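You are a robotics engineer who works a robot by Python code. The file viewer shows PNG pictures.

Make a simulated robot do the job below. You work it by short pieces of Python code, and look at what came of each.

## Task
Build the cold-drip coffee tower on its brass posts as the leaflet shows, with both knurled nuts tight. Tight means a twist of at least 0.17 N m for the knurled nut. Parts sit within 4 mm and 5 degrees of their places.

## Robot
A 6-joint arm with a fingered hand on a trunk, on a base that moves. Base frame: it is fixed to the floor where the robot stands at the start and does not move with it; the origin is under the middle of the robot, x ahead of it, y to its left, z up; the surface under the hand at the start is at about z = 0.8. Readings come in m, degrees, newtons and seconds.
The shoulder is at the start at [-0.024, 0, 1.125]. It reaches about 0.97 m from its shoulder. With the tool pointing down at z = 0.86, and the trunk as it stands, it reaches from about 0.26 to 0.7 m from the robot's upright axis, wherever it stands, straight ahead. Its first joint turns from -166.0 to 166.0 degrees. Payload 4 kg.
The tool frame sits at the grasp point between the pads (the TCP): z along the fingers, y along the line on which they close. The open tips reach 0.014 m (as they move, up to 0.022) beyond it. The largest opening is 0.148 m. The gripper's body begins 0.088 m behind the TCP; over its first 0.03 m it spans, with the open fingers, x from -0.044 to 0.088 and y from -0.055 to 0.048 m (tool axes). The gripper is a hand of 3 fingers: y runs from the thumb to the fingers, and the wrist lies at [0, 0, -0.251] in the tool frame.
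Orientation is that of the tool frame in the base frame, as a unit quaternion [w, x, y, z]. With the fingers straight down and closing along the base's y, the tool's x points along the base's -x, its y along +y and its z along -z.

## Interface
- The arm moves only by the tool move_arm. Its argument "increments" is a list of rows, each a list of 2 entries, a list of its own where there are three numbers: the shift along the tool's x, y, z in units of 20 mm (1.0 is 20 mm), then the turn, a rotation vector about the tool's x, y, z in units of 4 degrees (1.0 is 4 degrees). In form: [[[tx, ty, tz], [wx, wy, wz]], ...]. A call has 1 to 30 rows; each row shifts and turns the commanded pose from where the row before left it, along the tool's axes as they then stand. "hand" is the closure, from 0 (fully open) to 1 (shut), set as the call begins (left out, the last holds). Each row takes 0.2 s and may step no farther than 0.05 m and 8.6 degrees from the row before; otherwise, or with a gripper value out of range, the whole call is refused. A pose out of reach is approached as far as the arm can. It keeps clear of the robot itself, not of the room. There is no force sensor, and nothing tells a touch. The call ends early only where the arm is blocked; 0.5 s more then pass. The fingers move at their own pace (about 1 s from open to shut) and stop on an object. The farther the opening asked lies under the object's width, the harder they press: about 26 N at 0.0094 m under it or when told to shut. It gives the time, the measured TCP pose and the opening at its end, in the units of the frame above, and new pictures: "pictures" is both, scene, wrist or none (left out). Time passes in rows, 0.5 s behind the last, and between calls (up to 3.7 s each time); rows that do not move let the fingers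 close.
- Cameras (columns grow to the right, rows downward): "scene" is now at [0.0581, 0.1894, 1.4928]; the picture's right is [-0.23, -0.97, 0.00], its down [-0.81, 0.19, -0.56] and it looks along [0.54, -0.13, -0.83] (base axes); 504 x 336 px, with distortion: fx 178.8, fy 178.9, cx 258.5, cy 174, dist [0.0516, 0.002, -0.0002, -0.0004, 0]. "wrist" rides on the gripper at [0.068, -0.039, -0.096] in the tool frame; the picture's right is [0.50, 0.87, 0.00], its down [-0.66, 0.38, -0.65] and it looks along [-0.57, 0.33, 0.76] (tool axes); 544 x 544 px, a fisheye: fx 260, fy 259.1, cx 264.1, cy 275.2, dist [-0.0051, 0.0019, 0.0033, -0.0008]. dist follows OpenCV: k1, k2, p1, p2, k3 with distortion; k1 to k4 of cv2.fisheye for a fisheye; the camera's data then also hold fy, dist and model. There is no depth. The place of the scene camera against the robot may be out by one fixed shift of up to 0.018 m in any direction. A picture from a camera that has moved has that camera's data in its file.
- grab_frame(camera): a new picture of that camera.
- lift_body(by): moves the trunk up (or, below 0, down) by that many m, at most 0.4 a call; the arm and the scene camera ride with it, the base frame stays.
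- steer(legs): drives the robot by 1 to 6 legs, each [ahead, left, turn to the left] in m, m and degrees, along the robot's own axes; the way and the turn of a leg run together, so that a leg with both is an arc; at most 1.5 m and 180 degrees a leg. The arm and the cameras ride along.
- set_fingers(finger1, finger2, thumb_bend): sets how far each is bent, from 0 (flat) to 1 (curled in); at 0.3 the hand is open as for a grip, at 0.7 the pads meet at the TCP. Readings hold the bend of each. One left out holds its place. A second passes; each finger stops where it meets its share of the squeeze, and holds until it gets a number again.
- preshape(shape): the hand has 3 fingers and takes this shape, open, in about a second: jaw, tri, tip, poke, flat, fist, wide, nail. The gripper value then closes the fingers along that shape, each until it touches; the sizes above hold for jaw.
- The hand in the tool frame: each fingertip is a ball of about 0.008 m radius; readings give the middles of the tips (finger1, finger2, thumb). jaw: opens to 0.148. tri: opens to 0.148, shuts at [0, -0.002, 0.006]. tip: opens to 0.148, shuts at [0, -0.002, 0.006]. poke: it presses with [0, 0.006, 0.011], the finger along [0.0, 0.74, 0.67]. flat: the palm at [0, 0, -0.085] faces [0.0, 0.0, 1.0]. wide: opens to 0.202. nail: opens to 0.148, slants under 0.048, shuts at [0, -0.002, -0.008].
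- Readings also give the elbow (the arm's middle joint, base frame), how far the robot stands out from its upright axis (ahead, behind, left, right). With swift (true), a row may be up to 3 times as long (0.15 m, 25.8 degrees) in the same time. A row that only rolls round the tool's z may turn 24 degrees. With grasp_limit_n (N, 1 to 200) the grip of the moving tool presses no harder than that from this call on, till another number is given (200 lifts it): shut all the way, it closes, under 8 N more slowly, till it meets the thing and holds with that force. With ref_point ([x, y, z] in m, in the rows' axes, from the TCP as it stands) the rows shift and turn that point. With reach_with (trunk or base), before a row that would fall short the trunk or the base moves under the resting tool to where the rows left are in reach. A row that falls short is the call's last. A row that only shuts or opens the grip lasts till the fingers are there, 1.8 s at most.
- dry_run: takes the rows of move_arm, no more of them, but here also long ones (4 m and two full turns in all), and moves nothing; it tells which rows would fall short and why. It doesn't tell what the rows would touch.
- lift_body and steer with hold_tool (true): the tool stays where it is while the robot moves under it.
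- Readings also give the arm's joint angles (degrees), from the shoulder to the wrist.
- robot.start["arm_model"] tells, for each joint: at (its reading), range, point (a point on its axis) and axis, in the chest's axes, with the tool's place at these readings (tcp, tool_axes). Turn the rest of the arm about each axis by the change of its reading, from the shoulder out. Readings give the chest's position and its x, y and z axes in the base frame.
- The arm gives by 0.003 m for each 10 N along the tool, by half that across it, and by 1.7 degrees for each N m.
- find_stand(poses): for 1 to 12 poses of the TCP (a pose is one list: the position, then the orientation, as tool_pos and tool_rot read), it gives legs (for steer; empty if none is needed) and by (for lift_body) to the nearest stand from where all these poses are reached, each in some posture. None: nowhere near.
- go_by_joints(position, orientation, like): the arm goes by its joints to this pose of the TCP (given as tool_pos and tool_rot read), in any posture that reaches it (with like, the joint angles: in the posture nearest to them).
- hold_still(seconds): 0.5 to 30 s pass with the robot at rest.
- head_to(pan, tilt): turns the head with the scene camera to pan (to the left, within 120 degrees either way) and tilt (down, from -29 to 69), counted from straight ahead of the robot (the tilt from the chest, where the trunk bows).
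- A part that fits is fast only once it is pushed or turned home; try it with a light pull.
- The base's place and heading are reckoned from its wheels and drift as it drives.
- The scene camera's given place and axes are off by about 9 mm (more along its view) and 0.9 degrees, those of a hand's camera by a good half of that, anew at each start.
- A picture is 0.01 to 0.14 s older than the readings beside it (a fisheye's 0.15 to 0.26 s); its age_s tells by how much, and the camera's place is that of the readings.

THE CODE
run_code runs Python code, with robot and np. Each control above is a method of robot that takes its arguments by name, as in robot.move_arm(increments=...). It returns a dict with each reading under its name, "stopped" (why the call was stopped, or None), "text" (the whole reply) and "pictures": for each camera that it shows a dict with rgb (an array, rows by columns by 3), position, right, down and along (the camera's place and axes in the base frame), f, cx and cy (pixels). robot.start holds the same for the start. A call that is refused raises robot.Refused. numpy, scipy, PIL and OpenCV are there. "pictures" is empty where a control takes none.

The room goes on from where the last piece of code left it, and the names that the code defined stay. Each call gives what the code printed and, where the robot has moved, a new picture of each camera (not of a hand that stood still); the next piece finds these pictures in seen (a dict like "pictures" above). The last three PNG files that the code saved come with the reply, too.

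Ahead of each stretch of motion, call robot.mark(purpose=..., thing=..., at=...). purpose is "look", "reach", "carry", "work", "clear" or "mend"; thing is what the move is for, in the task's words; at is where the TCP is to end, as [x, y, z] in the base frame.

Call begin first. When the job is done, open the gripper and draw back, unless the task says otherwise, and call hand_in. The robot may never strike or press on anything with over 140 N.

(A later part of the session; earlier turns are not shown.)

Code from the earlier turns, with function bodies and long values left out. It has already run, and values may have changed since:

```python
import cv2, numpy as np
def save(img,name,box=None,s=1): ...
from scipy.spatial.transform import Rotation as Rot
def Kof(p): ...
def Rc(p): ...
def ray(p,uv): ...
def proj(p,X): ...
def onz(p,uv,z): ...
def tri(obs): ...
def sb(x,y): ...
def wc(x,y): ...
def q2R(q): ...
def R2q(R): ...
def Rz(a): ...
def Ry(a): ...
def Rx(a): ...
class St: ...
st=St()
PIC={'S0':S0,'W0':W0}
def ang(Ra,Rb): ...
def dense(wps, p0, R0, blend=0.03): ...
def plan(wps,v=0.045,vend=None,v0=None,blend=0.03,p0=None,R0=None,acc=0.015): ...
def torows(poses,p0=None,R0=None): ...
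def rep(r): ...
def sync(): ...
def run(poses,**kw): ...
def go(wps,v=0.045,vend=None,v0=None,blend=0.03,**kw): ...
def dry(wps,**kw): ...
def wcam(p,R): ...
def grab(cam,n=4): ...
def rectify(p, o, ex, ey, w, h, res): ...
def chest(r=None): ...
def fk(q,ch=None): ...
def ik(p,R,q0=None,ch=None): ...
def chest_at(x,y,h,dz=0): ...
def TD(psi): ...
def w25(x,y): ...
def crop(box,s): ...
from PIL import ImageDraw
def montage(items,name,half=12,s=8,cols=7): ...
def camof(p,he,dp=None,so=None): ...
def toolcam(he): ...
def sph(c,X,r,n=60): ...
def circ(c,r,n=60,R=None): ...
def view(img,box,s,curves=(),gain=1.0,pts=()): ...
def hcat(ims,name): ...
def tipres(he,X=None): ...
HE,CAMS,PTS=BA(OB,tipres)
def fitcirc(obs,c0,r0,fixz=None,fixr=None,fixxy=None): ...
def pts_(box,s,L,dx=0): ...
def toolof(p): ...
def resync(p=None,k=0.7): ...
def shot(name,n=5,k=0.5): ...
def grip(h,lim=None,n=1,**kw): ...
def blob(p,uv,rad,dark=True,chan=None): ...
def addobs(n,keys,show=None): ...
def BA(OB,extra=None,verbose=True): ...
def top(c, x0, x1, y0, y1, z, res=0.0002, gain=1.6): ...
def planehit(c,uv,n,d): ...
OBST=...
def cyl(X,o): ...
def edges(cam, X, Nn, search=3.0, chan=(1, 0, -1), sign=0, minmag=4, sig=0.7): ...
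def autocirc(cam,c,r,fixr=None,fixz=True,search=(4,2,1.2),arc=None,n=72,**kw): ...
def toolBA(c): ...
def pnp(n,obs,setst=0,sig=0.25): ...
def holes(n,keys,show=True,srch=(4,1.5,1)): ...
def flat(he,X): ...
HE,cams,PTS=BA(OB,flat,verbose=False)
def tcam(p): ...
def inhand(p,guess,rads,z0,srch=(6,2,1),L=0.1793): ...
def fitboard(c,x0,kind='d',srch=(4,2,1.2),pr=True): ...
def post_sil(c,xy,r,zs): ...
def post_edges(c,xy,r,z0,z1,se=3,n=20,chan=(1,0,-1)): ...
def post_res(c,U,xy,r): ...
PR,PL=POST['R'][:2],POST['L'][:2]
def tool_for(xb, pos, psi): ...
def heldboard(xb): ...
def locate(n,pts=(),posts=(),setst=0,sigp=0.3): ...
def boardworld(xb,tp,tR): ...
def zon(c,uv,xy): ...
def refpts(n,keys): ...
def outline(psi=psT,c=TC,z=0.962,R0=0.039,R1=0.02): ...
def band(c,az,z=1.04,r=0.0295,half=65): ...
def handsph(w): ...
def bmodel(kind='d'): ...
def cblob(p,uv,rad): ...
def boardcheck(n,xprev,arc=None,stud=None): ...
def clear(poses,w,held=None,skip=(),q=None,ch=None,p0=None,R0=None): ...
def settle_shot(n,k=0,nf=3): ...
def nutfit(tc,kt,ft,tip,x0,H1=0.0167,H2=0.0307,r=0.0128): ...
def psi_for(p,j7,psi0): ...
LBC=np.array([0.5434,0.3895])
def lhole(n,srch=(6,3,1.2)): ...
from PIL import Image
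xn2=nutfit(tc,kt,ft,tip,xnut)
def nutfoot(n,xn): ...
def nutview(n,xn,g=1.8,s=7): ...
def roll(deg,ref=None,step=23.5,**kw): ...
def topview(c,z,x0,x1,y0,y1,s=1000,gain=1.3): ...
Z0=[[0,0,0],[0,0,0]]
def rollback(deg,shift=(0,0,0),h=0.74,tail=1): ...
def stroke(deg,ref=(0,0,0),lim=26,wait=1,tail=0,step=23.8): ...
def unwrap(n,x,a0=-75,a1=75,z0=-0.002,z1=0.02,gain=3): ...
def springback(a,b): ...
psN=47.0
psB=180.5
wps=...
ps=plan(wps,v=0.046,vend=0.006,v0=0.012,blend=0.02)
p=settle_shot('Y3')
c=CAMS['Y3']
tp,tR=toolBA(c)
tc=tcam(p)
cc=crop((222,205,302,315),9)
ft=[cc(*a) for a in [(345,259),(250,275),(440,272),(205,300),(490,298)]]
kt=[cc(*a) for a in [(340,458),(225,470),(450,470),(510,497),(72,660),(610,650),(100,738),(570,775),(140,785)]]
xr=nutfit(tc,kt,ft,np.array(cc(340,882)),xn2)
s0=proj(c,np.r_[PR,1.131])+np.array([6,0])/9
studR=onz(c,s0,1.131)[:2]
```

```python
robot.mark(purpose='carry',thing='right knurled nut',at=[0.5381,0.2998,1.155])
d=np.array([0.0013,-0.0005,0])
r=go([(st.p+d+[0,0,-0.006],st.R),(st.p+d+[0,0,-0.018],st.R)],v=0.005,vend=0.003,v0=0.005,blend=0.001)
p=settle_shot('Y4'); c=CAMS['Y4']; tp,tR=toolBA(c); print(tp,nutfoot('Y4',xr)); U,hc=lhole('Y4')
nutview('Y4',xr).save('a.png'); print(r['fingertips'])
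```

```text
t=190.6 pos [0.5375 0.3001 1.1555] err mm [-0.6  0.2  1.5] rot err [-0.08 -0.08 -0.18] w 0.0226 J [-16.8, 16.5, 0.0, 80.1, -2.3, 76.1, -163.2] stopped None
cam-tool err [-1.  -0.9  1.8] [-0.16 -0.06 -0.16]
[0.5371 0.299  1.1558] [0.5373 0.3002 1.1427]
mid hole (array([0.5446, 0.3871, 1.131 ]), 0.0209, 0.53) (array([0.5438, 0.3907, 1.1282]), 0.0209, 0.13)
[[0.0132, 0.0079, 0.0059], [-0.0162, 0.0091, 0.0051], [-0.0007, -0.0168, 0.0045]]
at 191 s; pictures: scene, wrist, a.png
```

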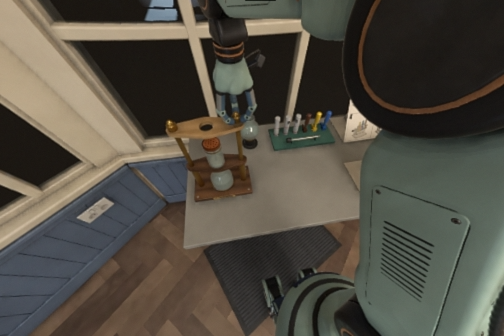

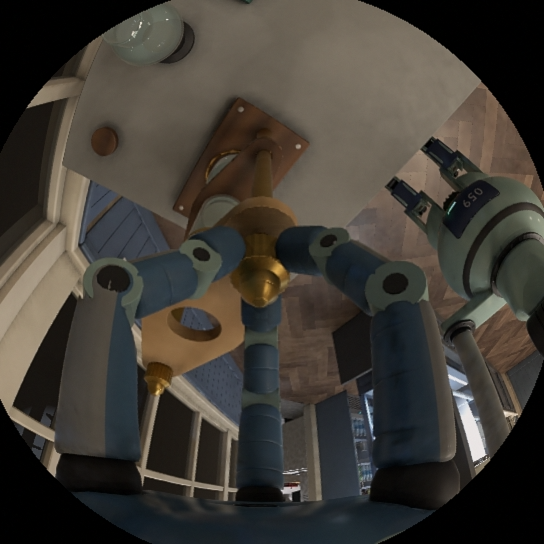

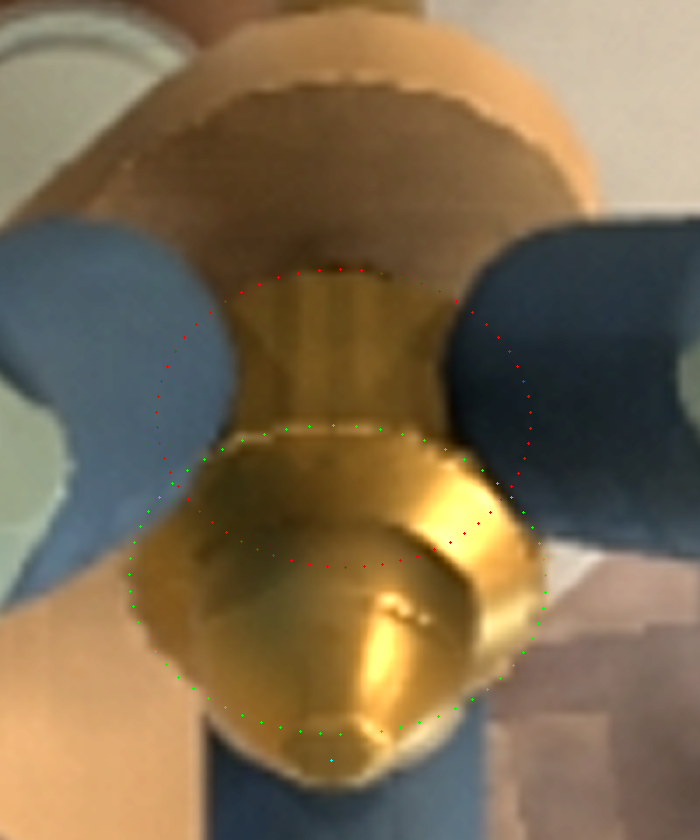

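```python
robot.mark(purpose='carry',thing='right knurled nut',at=[0.5381,0.2998,1.149])
ps=plan([(st.p+[0,0,-0.007],st.R)],v=0.003,vend=0.002,v0=0.003,blend=0.001)
r=run(ps+[ps[-1]])
p=settle_shot('Y5'); c=CAMS['Y5']; tp,tR=toolBA(c); print(tp,nutfoot('Y5',xr)); U,hc=lhole('Y5')
nutview('Y5',xr).save('a.png'); print(r['fingertips'])
```

```text
t=191.6 pos [0.5387 0.2991 1.152 ] err mm [ 0.6 -0.8  5. ] rot err [ 0.16 -0.16 -0.18] w 0.0229 J [-16.7, 16.6, 0.0, 80.7, -2.2, 75.2, -163.3] stopped None
cam-tool err [-0.5 -1.3  3.4] [ 0.02 -0.36 -0.13]
[0.5377 0.2986 1.1504] [0.5379 0.2998 1.1373]
mid hole (array([0.5438, 0.3902, 1.131 ]), 0.0209, 0.11) (array([0.5438, 0.3901, 1.1311]), 0.0209, 0.11)
[[0.0132, 0.0079, 0.0059], [-0.0162, 0.0091, 0.0051], [-0.0007, -0.0168, 0.0045]]
at 192 s; pictures: scene, wrist, a.png
```

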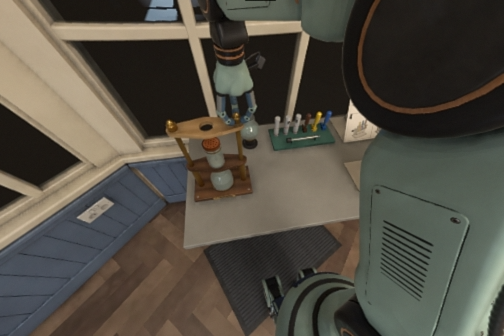

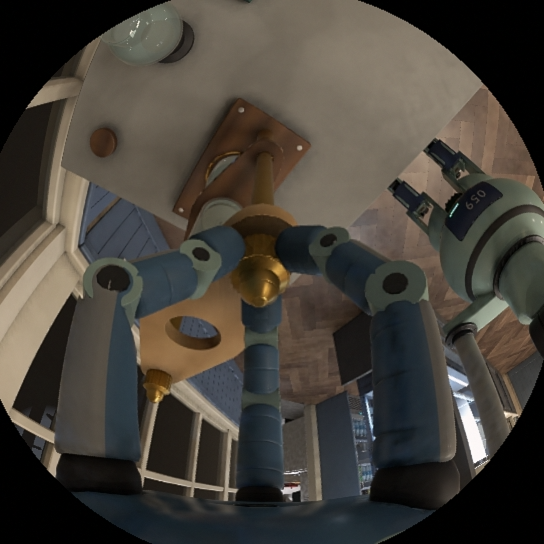

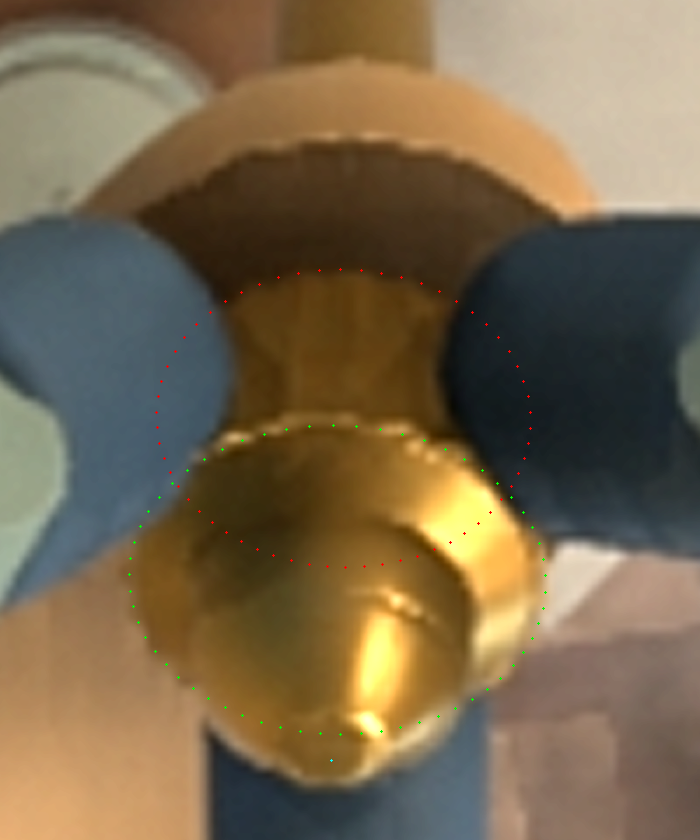

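```python
robot.mark(purpose='work',thing='right knurled nut',at=[0.538,0.3003,1.149])
ref=np.array([-0.0012,0.0,0])
r=roll(325,ref=ref)
p=settle_shot('Y6'); print(toolBA(CAMS['Y6'])[0])
ax=st.p+st.R@ref; ax[2]=1.1478; print(ax)
r=rollback(325,ax-st.p,tail=1)
p=settle_shot('Y7'); print(toolBA(CAMS['Y7'])[0])
hcat([nutview('Y6',xr,s=5),nutview('Y7',np.array([0,0,-0.0135]),s=5)],'a.png')
```

```text
t=194.9 pos [0.5382 0.2997 1.1495] err mm [-0.6 -0.4  2.5] rot err [ 0.2  -0.36 -0.12] w 0.0226 J [-16.7, 16.7, 0.0, 80.7, -2.1, 75.0, 161.5] stopped None
[[0.013, 0.0084, 0.0055], [-0.0161, 0.0087, 0.0047], [-0.0007, -0.0168, 0.0045]]
cam-tool err [-0.7 -0.4  3.9] [ 0.26 -0.41  0.07]
[0.5381 0.2996 1.1509]
[0.5381 0.3011 1.1478]
t=198.2 pos [0.5383 0.3024 1.1494] err mm [0.2 1.3 1.6] rot err [-0.16  0.16 -0.26] w 0.0387 J [-17.0, 17.0, 0.0, 80.4, -2.3, 75.6, -163.1] stopped None
[[0.0238, 0.014, 0.0047], [-0.0243, 0.0145, 0.0059], [0.0, -0.0274, 0.0049]]
cam-tool err [-1.6  1.1  1.3] [-0.15  0.22 -0.08]
[0.5365 0.3021 1.1491]
at 198 s; pictures: scene, wrist, a.png
```

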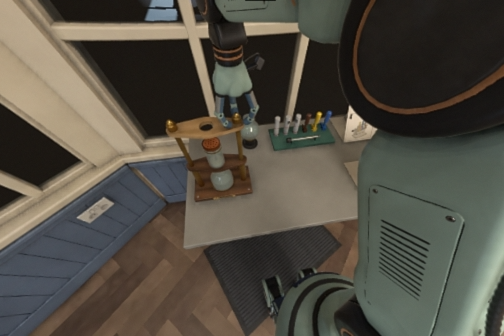

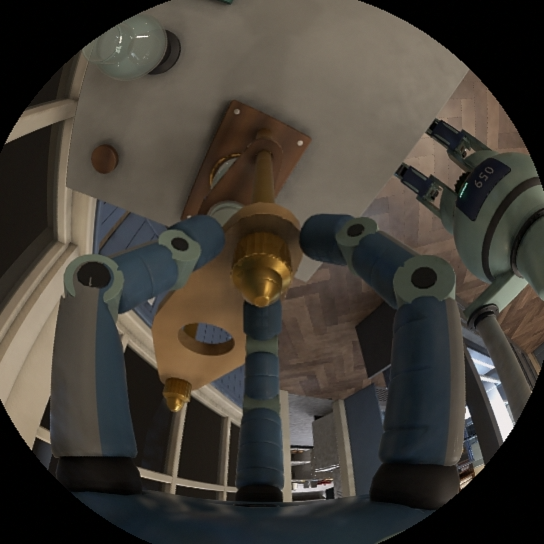

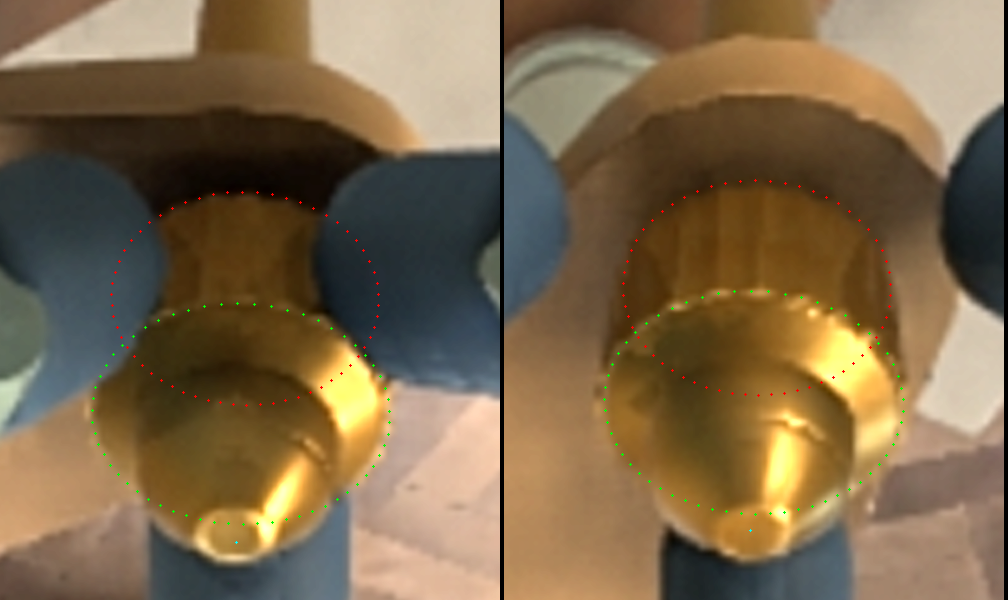

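```python
def windup(r):
    t=np.array(r['fingertips']); a=np.degrees(np.arctan2(t[:2,1],t[:2,0]))-[30,150]; return a.mean()
robot.mark(purpose='work',thing='right knurled nut',at=[0.538,0.301,1.148])
ims=[]
for i,(na,nb) in enumerate([('Y8','Y9'),('Ya','Yb'),('Yc','Yd')]):
    r=stroke(326,(0,0,0),wait=1,tail=0); w=windup(r); print('windup',round(w,1))
    settle_shot(na)
    if r['stopped'] or w<-7: break
    r=rollback(326,(0,0,0),tail=0)
    settle_shot(nb); ims.append(nutview(nb,np.array([0,0,-0.0135]),s=4))
    if r['stopped']: break
hcat(ims,'a.png')
```

```text
t=202.5 pos [0.5382 0.302  1.1474] err mm [ 0.1  0.9 -0.4] rot err [ 0.26  0.25 -0.45] w 0.0204 J [-16.8, 17.0, 0.0, 80.6, -2.0, 75.2, 163.0] stopped None
[[0.0148, 0.0091, 0.005], [-0.016, 0.009, 0.005], [-0.0002, -0.0169, 0.0049]]
windup 1.1
cam-tool err [ 0.4 -0.2 -1.4] [ 0.2   0.14 -0.37]
t=206.5 pos [0.5374 0.2998 1.1493] err mm [-0.7 -1.3  1.5] rot err [-0.08  0.24 -0.18] w 0.0397 J [-16.9, 17.0, 0.0, 80.5, -2.3, 75.6, -163.1] stopped None
[[0.0234, 0.0147, 0.0058], [-0.0236, 0.0131, 0.0063], [0.0, -0.027, 0.0059]]
cam-tool err [-1.9 -0.5  1.7] [-0.11  0.1  -0.16]
t=210.6 pos [0.5385 0.3001 1.1464] err mm [ 0.4 -1.  -1.4] rot err [ 0.41  0.04 -0.19] w 0.0228 J [-16.7, 16.9, 0.0, 80.7, -2.0, 75.0, 162.7] stopped None
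[[0.0142, 0.0081, 0.0048], [-0.0156, 0.0092, 0.005], [-0.0001, -0.0171, 0.0049]]
windup -0.4
cam-tool err [-0.7 -0.6 -0.6] [ 0.25 -0.07 -0.2 ]
t=214.8 pos [0.5377 0.3004 1.1498] err mm [-0.4 -0.7  2. ] rot err [ 0.16  0.16 -0.18] w 0.041 J [-16.8, 16.8, 0.0, 80.6, -2.0, 75.3, -163.2] stopped None
[[0.0232, 0.0137, 0.0053], [-0.024, 0.0136, 0.006], [-0.0006, -0.0268, 0.0047]]
cam-tool err [-1.8  0.4  1.1] [ 0.22  0.09 -0.19]
t=218.8 pos [0.5387 0.2998 1.1481] err mm [ 0.6 -1.3  0.3] rot err [ 0.1  -0.05 -0.29] w 0.0235 J [-16.8, 16.9, 0.0, 80.8, -2.0, 75.0, 162.7] stopped None
[[0.0146, 0.0056, 0.0059], [-0.0158, 0.0103, 0.005], [-0.0002, -0.0168, 0.0038]]
windup -6.1
cam-tool err [-0.6  0.5 -0.7] [ 0.29 -0.02 -0.12]
t=222.9 pos [0.5386 0.3011 1.1486] err mm [0.5 0.  0.8] rot err [ 0.24  0.08 -0.01] w 0.0384 J [-16.8, 16.9, 0.0, 80.6, -2.0, 75.3, -163.4] stopped None
[[0.0236, 0.0142, 0.0051], [-0.0226, 0.0131, 0.0058], [0.0002, -0.0269, 0.0062]]
cam-tool err [-1.9  1.7  0.8] [0.13 0.05 0.04]
at 223 s; pictures: scene, wrist, a.png
```

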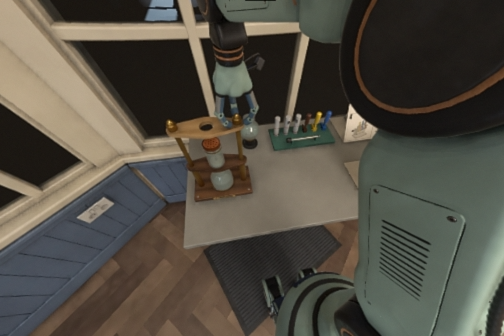

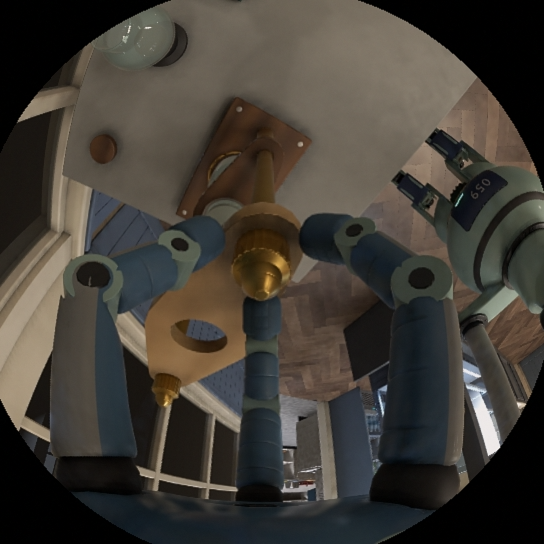

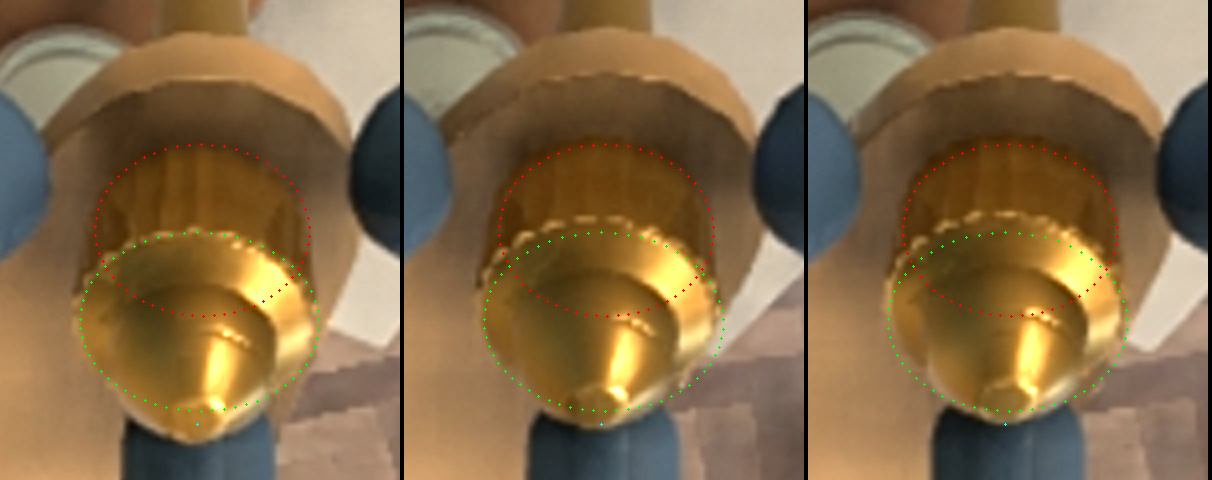

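```python
robot.mark(purpose='work',thing='right knurled nut',at=[0.538,0.301,1.148])
J0=st.r['joint angles']; cum=56
r=stroke(56,(0,0,0),wait=1,tail=0,step=11.3); w=windup(r); print('windup',round(w,1))
J=r['joint angles']; print('turned',J[6]+J[0]-J0[6]-J0[0],'of',cum)
p=settle_shot('Ye',nf=6)
hcat([view(PIC[k]['rgb'],(212,205,312,315),5,gain=2.0) for k in ('Yc','Ye')],'b.png')
```

```text
t=225.4 pos [0.5379 0.3012 1.149 ] err mm [-0.2  0.1  1.2] rot err [ 0.    0.   -0.42] w 0.0215 J [-16.9, 16.8, 0.0, 80.9, -2.3, 75.0, -106.9] stopped None
[[0.0144, 0.0076, 0.0061], [-0.0158, 0.0098, 0.0044], [0.0003, -0.0167, 0.0044]]
windup -2.0
turned 56.39999999999999 of 56
cam-tool err [-1.9 -1.3  0.9] [-0.07 -0.06 -0.22]
at 225 s; pictures: scene, wrist, b.png
```

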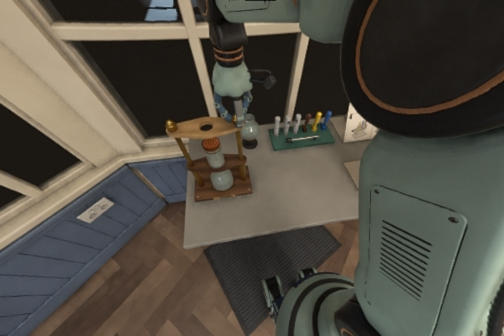

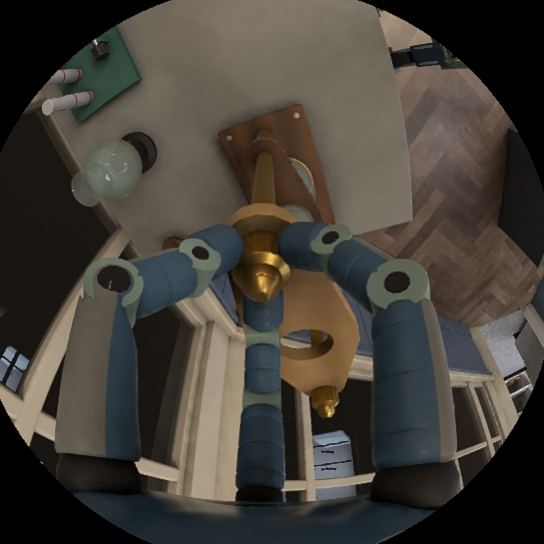

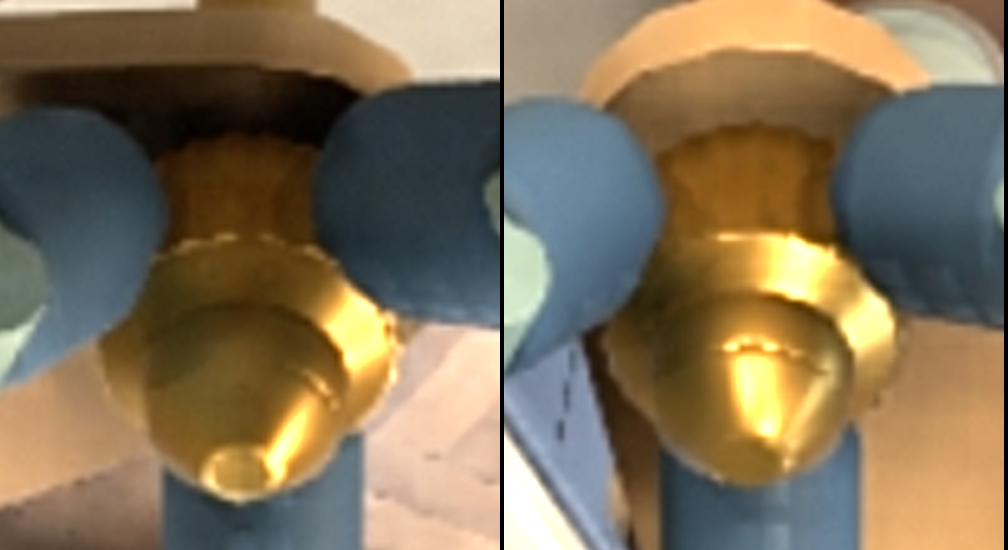

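```python
robot.mark(purpose='work',thing='right knurled nut',at=[0.538,0.301,1.148])
for nm,dg in (('Yf',90),('Yg',45),('Yh',40),('Yi',40),('Yj',40)):
    r=roll(dg,step=15); cum+=dg; w=windup(r); J=r['joint angles']; print('windup',round(w,1),'turned',round(J[6]+J[0]-J0[6]-J0[0],1),'of',cum)
    p=settle_shot(nm,nf=4); last=nm
    if w<-8 or r['stopped']: break
hcat([view(PIC[k]['rgb'],(212,205,312,315),5,gain=2.0) for k in ('Ye',last)],'b.png')
```

```text
t=227.0 pos [0.5356 0.3023 1.1483] err mm [-2.5  1.2  0.5] rot err [ 0.26  0.25 -0.19] w 0.0212 J [-16.8, 16.9, 0.0, 80.8, -2.0, 75.2, -17.3] stopped None
[[0.0144, 0.0076, 0.0061], [-0.0152, 0.0088, 0.0053], [0.0003, -0.0167, 0.0044]]
windup -1.1 turned 146.1 of 146
cam-tool err [-1.5  2.   1.9] [ 0.25  0.24 -0.04]
t=228.1 pos [0.5381 0.3027 1.148 ] err mm [-0.   1.6  0.2] rot err [ 0.19  0.31 -0.21] w 0.0211 J [-16.8, 17.0, 0.0, 80.6, -1.9, 75.3, 27.9] stopped None
[[0.0144, 0.0076, 0.0061], [-0.0159, 0.0089, 0.0057], [0.0003, -0.0167, 0.0044]]
windup -0.7 turned 191.3 of 191
cam-tool err [-1.   0.5  1. ] [ 0.28  0.25 -0.26]
t=229.1 pos [0.5385 0.3025 1.1477] err mm [ 0.4  1.4 -0.1] rot err [ 0.15 -0.07 -0.13] w 0.0211 J [-16.9, 16.8, 0.0, 81.0, -2.1, 74.8, 67.8] stopped None
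[[0.0145, 0.0071, 0.0063], [-0.0141, 0.0098, 0.0054], [0.0003, -0.0167, 0.0044]]
windup -4.4 turned 231.1 of 231
cam-tool err [-1.   1.4 -0. ] [ 0.19 -0.07  0.  ]
t=230.2 pos [0.5384 0.3028 1.1478] err mm [0.3 1.7 0. ] rot err [ 0.23 -0.12  0.5 ] w 0.0213 J [-16.9, 16.7, 0.0, 81.1, -2.1, 74.7, 107.2] stopped None
[[0.0167, 0.0026, 0.0044], [-0.0123, 0.0135, 0.0037], [0.0006, -0.0156, 0.0049]]
windup -19.4 turned 270.5 of 271
cam-tool err [-0.8  0.6 -0.6] [ 0.29 -0.27  0.47]
at 230 s; pictures: scene, wrist, b.png
```

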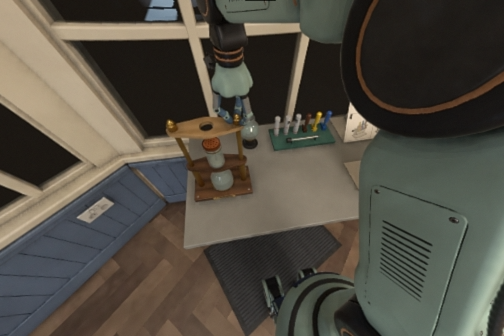

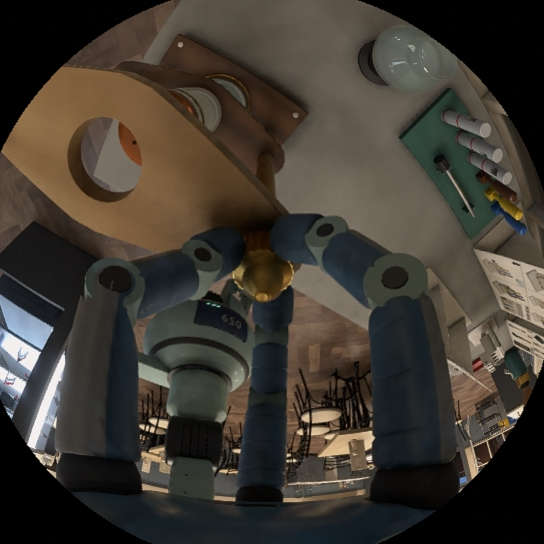

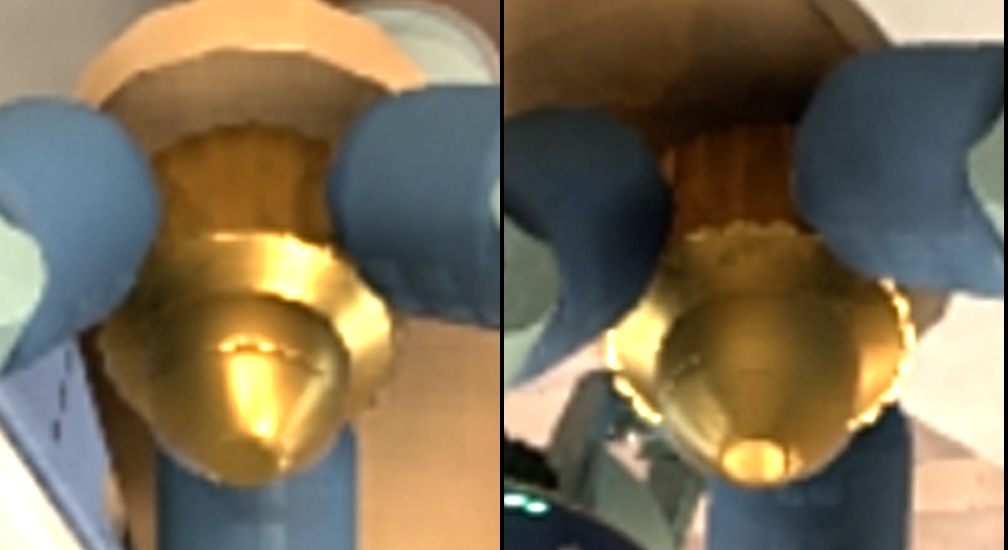

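```python
robot.mark(purpose='work',thing='right knurled nut',at=[0.538,0.301,1.148])
rows=[[[0,0,0],[0,0,1.0]]]*2+[Z0]*2
r=robot.move_arm(increments=rows); st.R=st.R@Rot.from_rotvec([0,0,np.radians(8)]).as_matrix(); rep(r); print('windup',windup(r))
p=settle_shot('Yk',nf=6)
robot.mark(purpose='clear',thing='right knurled nut',at=[0.538,0.301,1.149])
r=grip(0.64,n=2)
p=settle_shot('Yl',nf=6)
springback('Yk','Yl')
hcat([view(PIC[k]['rgb'],(212,205,312,315),5,gain=2.0) for k in ('Yk','Yl')],'b.png')
```

```text
t=231.5 pos [0.5392 0.3019 1.1484] err mm [1.1 0.8 0.6] rot err [ 0.2  -0.36  0.7 ] w 0.0214 J [-16.8, 16.7, 0.0, 81.1, -2.0, 74.6, 114.8] stopped None
windup -16.292108892197813
cam-tool err [0.4 1.  1.4] [ 0.37 -0.27  0.85]
t=232.9 pos [0.5381 0.3012 1.1482] err mm [-0.   0.1  0.4] rot err [ 0.33 -0.25 -0.22] w 0.0547 J [-16.8, 16.7, 0.0, 81.0, -2.1, 74.8, 115.7] stopped None
[0.55, 0.56, 0.55] [[0.0299, 0.0172, 0.0063], [-0.0287, 0.0176, 0.0053], [0.0, -0.0346, 0.0061]]
cam-tool err [-2.   0.2  1.3] [ 0.42 -0.27 -0.1 ]
far 204 hand turned (ahead,left,up) deg [-0.03 -0.07 -0.75] med res 0.08
near 64 hand turned (ahead,left,up) deg [-0.02 -0.26 -0.75] med res 0.13
at 233 s; pictures: scene, wrist, b.png
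```

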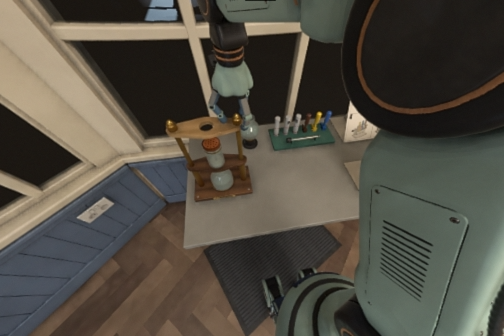

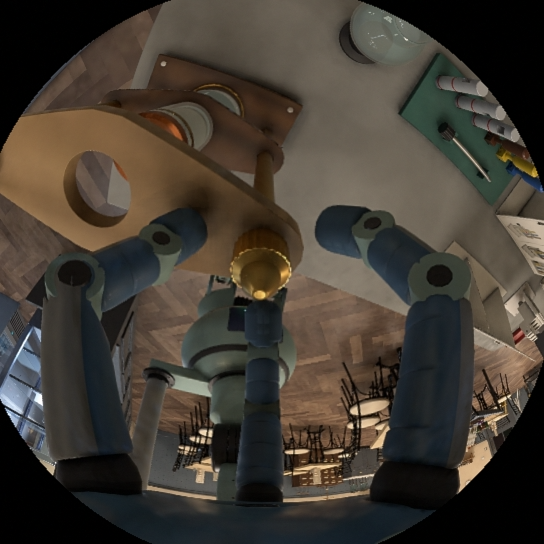

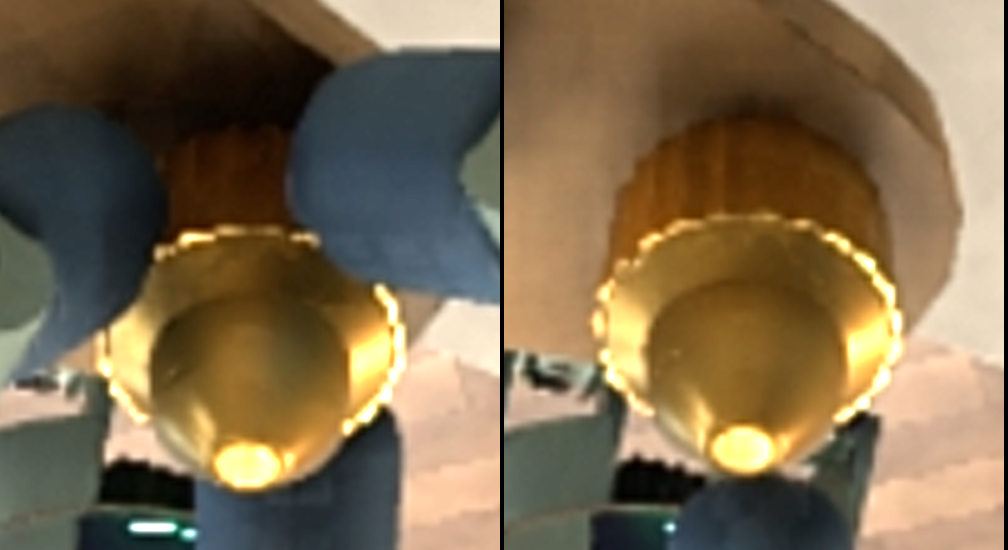

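```python
OBST['nutR']=(PR.copy(),1.13,1.163,0.013)
def pframe(c,cen):
    cen=np.array(cen,float); d=cen-c['position']; d/=np.linalg.norm(d); rt=np.cross(d,[0,0,1.]); rt/=np.linalg.norm(rt); up=np.cross(rt,d); return cen,rt,up
def pview(c,cen,w,h,s,gain=1.5,curves=(),label=None):
    cen,rt,up=pframe(c,cen); W,H=int(w*s),int(h*s)
    a=(np.arange(W)-W/2+.5)/s; b=-(np.arange(H)-H/2+.5)/s
    X=cen+a[None,:,None]*rt+b[:,None,None]*up; U=proj(c,X.reshape(-1,3)).reshape(H,W,2).astype(np.float32)
    im=Image.fromarray(np.clip(cv2.remap(c['rgb'].astype(np.float32),U[...,0],U[...,1],cv2.INTER_CUBIC)*gain,0,255).astype(np.uint8)); dr=ImageDraw.Draw(im)
    n=np.cross(up,rt); o=c['position']; cols=[(255,0,0),(0,255,0),(0,255,255),(255,0,255),(255,255,0)]
    for i,P in enumerate(curves):
        P=np.array(P).reshape(-1,3); D=P-o; Q=o+D*(((cen-o)@n)/(D@n))[:,None]-cen
        for x,y in zip(Q@rt*s+W/2-.5,-(Q@up)*s+H/2-.5): dr.ellipse([x-.8,y-.8,x+.8,y+.8],fill=cols[i%5])
    if label: dr.text((4,4),label,fill=(255,255,0))
    return im
def punp(c,cen,w,h,s):
    cen,rt,up=pframe(c,cen); W,H=int(w*s),int(h*s)
    return lambda x,y: proj(c,cen+(x-W/2+.5)/s*rt-(y-H/2+.5)/s*up)
G0=(0.782,0.24,0.89)
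for grp,fn in ((['Xi','Yi','Ye','Y5'],'a.png'),(['Wq','Wr','Wx','Wy'],'b.png'),(['WJ','WK','W3','Wz'],'c.png')):
    hcat([pview(CAMS[k],G0,0.14,0.22,2400,label=k) for k in grp],fn)
    for k in grp: print(k,CAMS[k]['position'].round(3),np.linalg.norm(CAMS[k]['position']-G0).round(3))
```

```text
Xi [0.616 0.514 1.235] 0.471
Yi [0.602 0.336 1.234] 0.4
Ye [0.502 0.234 1.235] 0.444
Y5 [0.572 0.233 1.237] 0.405
Wq [0.533 0.46  1.058] 0.372
Wr [0.534 0.459 1.049] 0.367
Wx [0.47  0.398 1.122] 0.42
Wy [0.468 0.398 1.123] 0.421
WJ [0.513 0.457 1.166] 0.442
WK [0.513 0.458 1.149] 0.432
W3 [0.333 0.065 1.116] 0.532
Wz [0.289 0.134 0.986] 0.513
at 233 s; pictures: a.png, b.png, c.png
```

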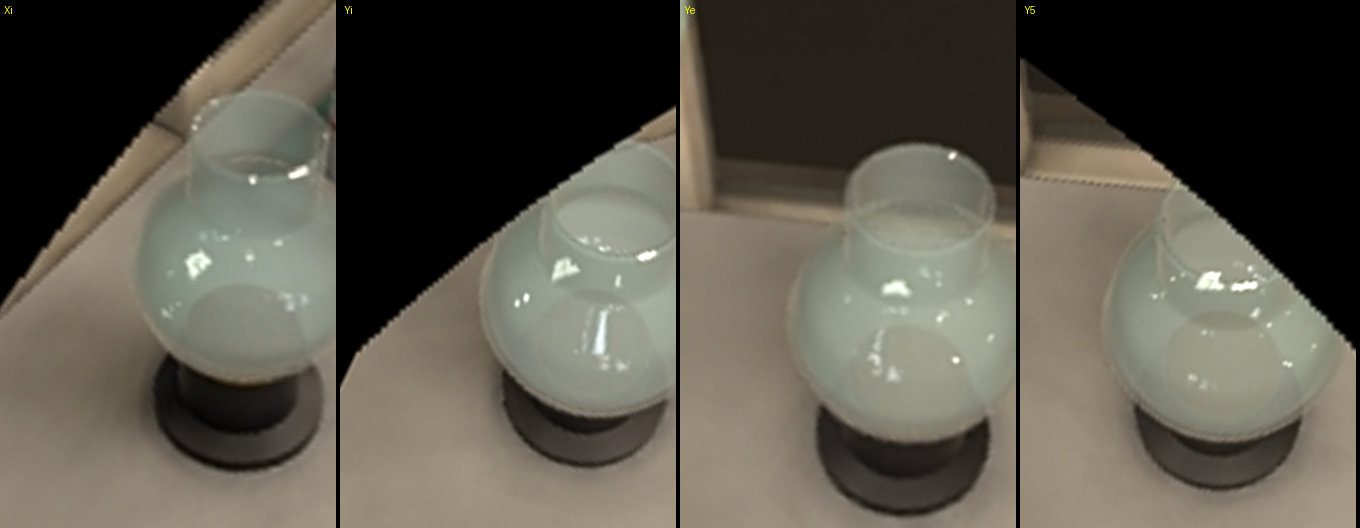

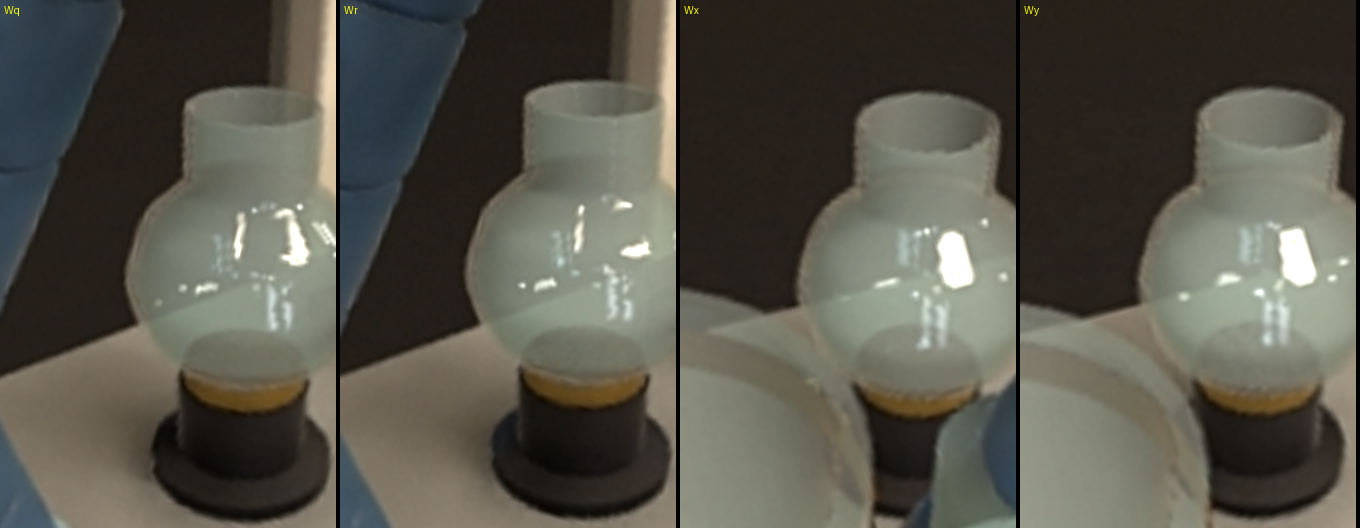

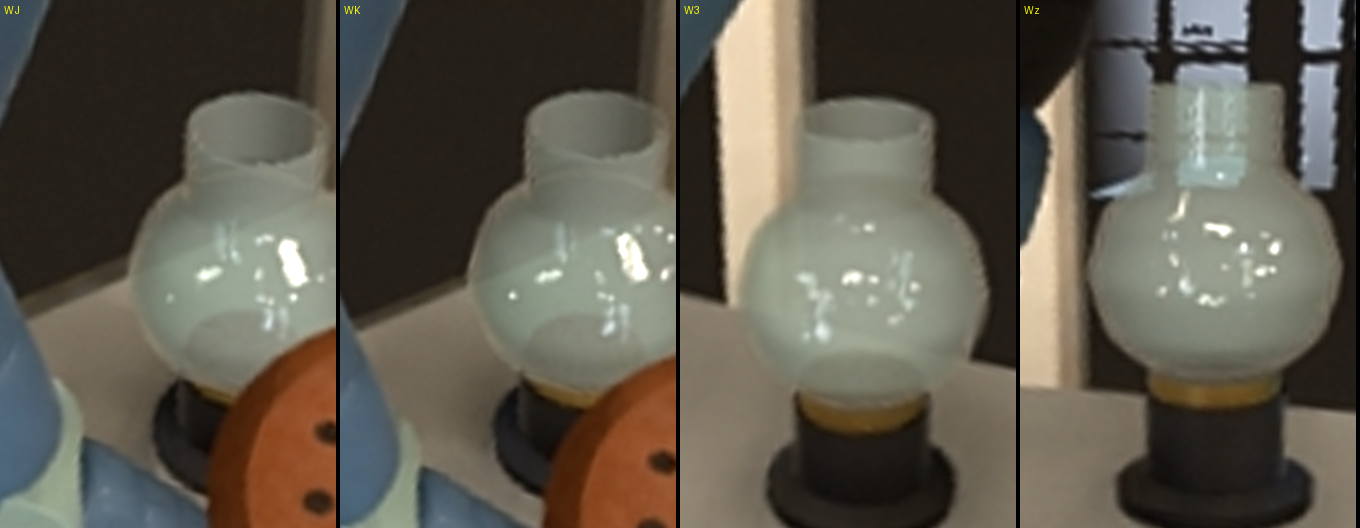

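```python
for k in ('Xi','Ye','Yi','Yl','Xg'):
    keys=[s for s in ('sFL','sFR','sBL','sBR')]
    print(k,[(s,proj(CAMS[k],PTS[s]).round()) for s in keys])
up=lambda k:punp(CAMS[k],G0,0.14,0.22,2400)
obs=[(CAMS['Xi'],up('Xi')(259,137)),(CAMS['Wq'],up('Wq')(253,108)),(CAMS['Wx'],up('Wx')(927-680,123)),(CAMS['WJ'],up('WJ')(254,127)),(CAMS['W3'],up('W3')(868-680,119)),(CAMS['Wz'],up('Wz')(1217-1020,86)),(CAMS['Ye'],up('Ye')(920-680,198))]
X,e=tri(obs); print(X,e)
G1=(X[0],X[1],0.89)
for grp,fn in ((['Xi','Xg','Ye'],'a.png'),(['Wq','Wz','Y2'],'b.png')):
    hcat([pview(CAMS[k],G1,0.13,0.22,3300,label=k,curves=[circ(X,0.0275)]) for k in grp],fn)
```

```text
Xi [('sFL', array([242., 157.])), ('sFR', array([340., 219.])), ('sBL', array([280., 101.])), ('sBR', array([379., 176.]))]
Ye [('sFL', array([332., 223.])), ('sFR', array([296., 114.])), ('sBL', array([277., 240.])), ('sBR', array([230., 139.]))]
Yi [('sFL', array([146., 109.])), ('sFR', array([255., 168.])), ('sBL', array([178.,  49.])), ('sBR', array([296., 114.]))]
Yl [('sFL', array([145., 125.])), ('sFR', array([261., 168.])), ('sBL', array([166.,  63.])), ('sBR', array([293., 109.]))]
Xg [('sFL', array([231., 139.])), ('sFR', array([277., 240.])), ('sBL', array([297., 116.])), ('sBR', array([332., 224.]))]
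[0.7539 0.2208 0.962 ] [array([2.1, 1. ]), array([-0.5,  2.2]), array([-0.6, -0.3]), array([-0.5,  0.1]), array([-0.3, -1.2]), array([-1.1, -1.3]), array([2.6, 3.9])]
at 233 s; pictures: a.png, b.png
```

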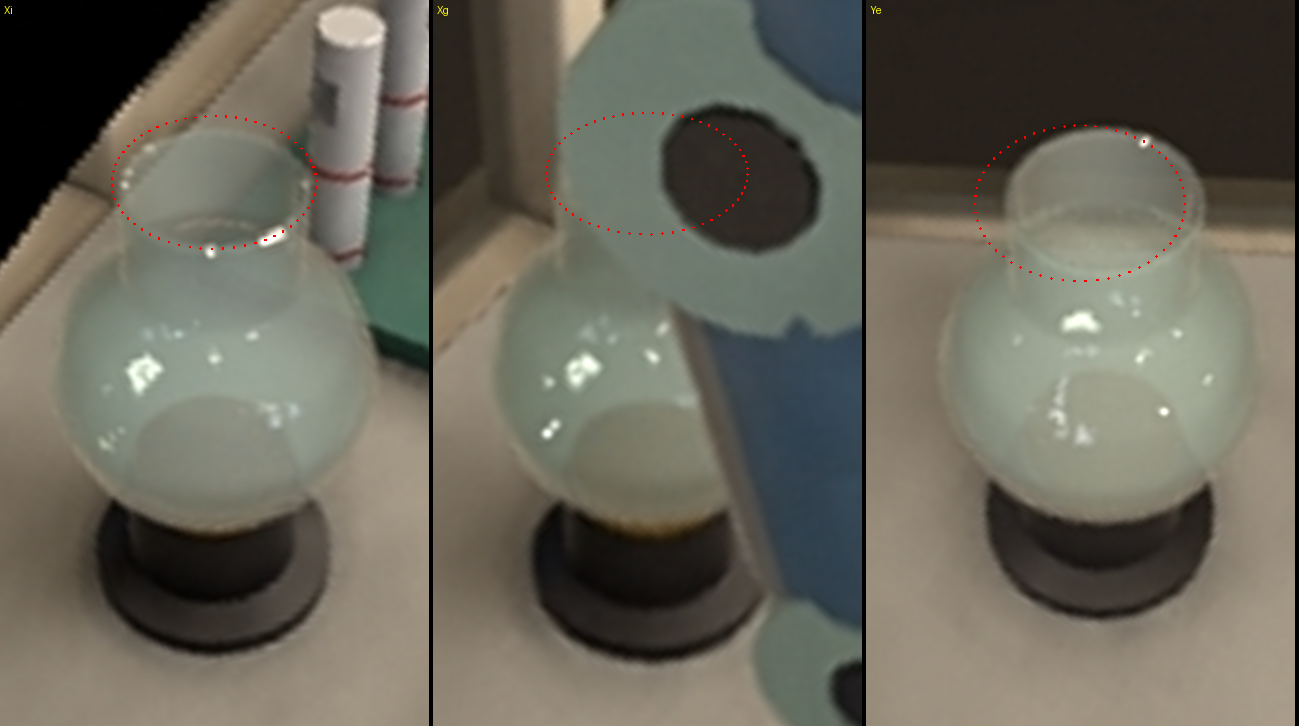

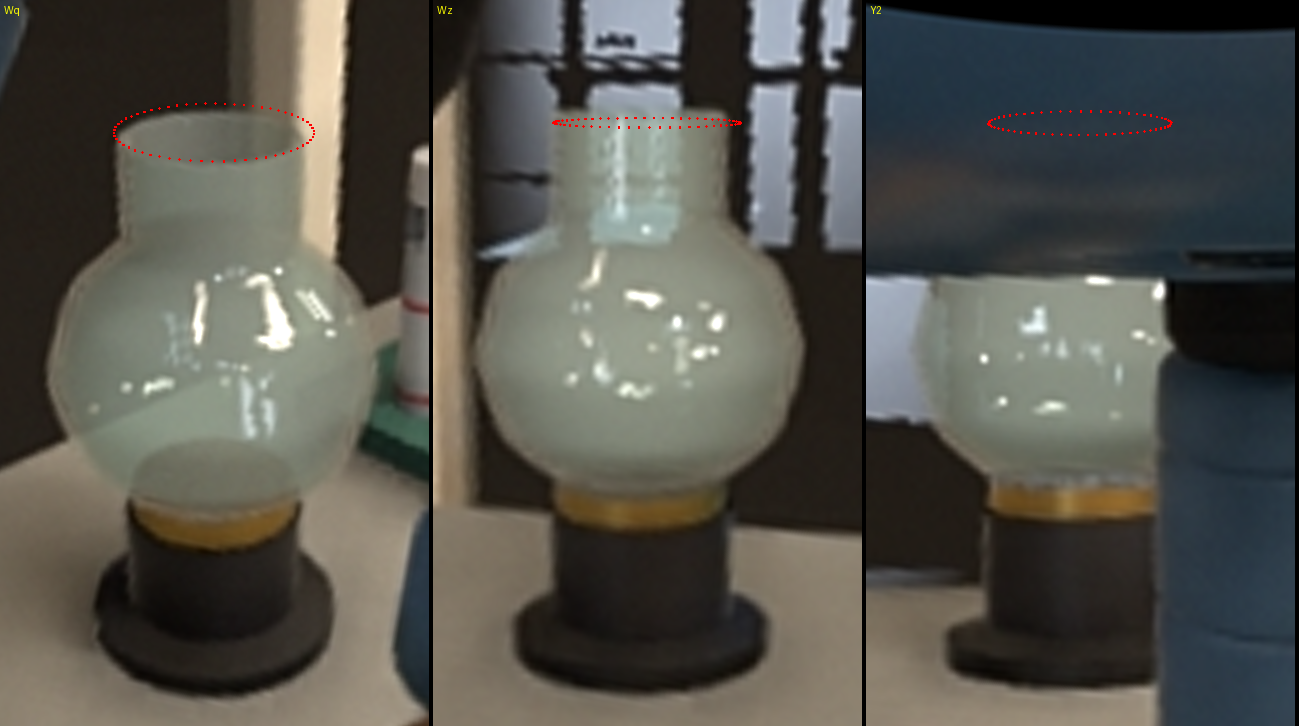

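```python
GX=np.array([0.754,0.221])
def quat(R): q=Rot.from_matrix(R).as_quat(); return [q[3],q[0],q[1],q[2]]
def pose7(p,R): return [float(x) for x in list(p)+quat(R)]
psi=np.degrees(np.arctan2(st.R[1,1],st.R[0,1])); print(psi)
Pg=[pose7((*GX,0.953),TD(-60)),pose7((*GX,1.02),TD(-60)),pose7((*LBC,1.31),TD(-60)),pose7((*LBC,1.24),TD(-60))]
print(robot.find_stand(poses=Pg)['text'])
Pl=[pose7((0.797,0.428,0.815),TD(-60))]
print(robot.find_stand(poses=Pg+Pl)['text'])
ps=[(st.p+[0,0,0.06],st.R),(np.r_[0.70,0.235,1.1],TD(-70)),(np.r_[GX,1.02],TD(-60)),(np.r_[GX,0.953],TD(-60))]
print(robot.dry_run(increments=torows(ps))['text'])
print(st.r['text'])
s=grab('scene',3); PIC['S4']=s
```

```text
-98.5
legs: [[0.525, 0.6, 0.0]]
by: 0.0
legs: [[0.525, 0.6, 0.0]]
by: 0.0
would fall short: row 3, 4 (row 3: the arm is stretched; short by 0.06 m and 6.0 degrees; no clear posture reaches the last pose from here; it does with the base 0.1 m ahead and 0.0 to the left; it does with the tool turned by [15.0, -26.0, 0.0] degrees about the base axes; with reach_with the robot looks for a place from which the rows are in reach)
fingertips at the last pose, as now bent (base frame): [[0.788, 0.221, 0.949], [0.737, 0.191, 0.949], [0.736, 0.251, 0.949]]
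time_s: 232.9
tool_pos: [0.5381, 0.3012, 1.1482]
tool_rot: [-0.003, 0.997, -0.076, 0.002]
gripper_width: 0.0547
shape: jaw
bend: [0.55, 0.56, 0.55]
fingertips: [[0.0299, 0.0172, 0.0063], [-0.0287, 0.0176, 0.0053], [0.0, -0.0346, 0.0061]]
joint angles: [-16.8, 16.7, 0.0, 81.0, -2.1, 74.8, 115.7]
elbow: [0.2097, 0.1993, 1.4521]
joints allow a turn about the tool's z of: [50.0, -280.0]
trunk travel left (down, up): [-0.275, 0.042]
robot x, y, heading: [0.0469, 0.1624, -0.3]
stands out: [0.587, 0.278, 0.348, 0.26]
chest position: [-0.0044, 0.1595, 1.1299]
chest axes: [[0.9912, -0.0033, -0.1322], [0.0033, 1.0, 0.0], [0.1322, -0.0004, 0.9912]]
head pan, tilt: [-13.5, 56.0]
at 233 s; pictures: scene, wrist
```

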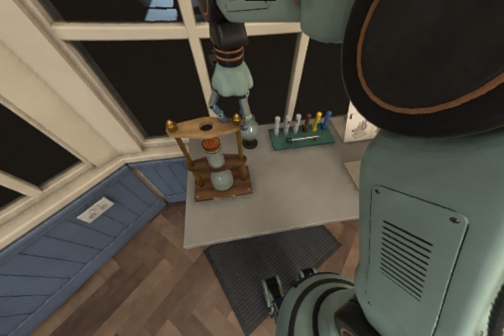

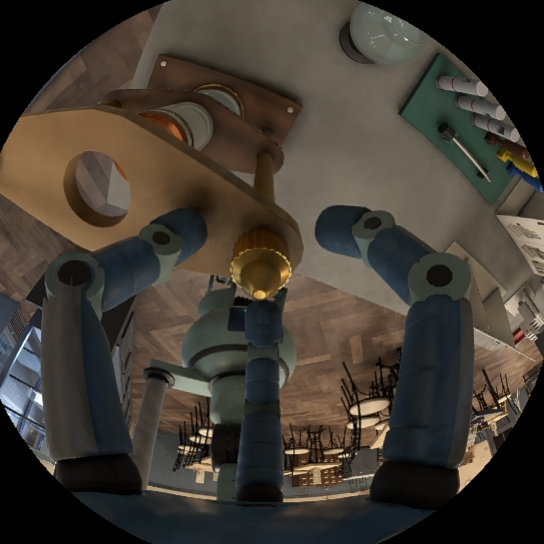

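```python
for nm,P in (('globe',Pg[:1]),('globe2',Pg[:2]),('lid',Pl),('lid+top',Pl+Pg[2:]),('tilt',[pose7((*GX,0.953),Ry(-10)@TD(-60))])):
    print(nm,robot.find_stand(poses=P)['text'].replace('\n',' '))
hcat([Image.fromarray(np.clip(PIC[k]['rgb']*1.5,0,255).astype(np.uint8)).resize((680,680),Image.BICUBIC) for k in ('Xc','X5')],'a.png')
hcat([topview(CAMS[k],0.0,-0.5,1.1,-0.2,1.6,s=370,gain=1.6) for k in ('X3','Xd')],'b.png')
```

```text
globe legs: [[0.525, 0.6, 0.0]] by: 0.0
globe2 legs: [[0.6, 0.6, 0.0]] by: 0.0
lid legs: [[0.3, 0.6, 0.0]] by: 0.0
lid+top legs: [[0.375, 0.6, 0.0]] by: 0.0
tilt legs: [[0.525, 0.6, 0.0]] by: 0.0
at 233 s; pictures: scene, wrist, a.png, b.png
```

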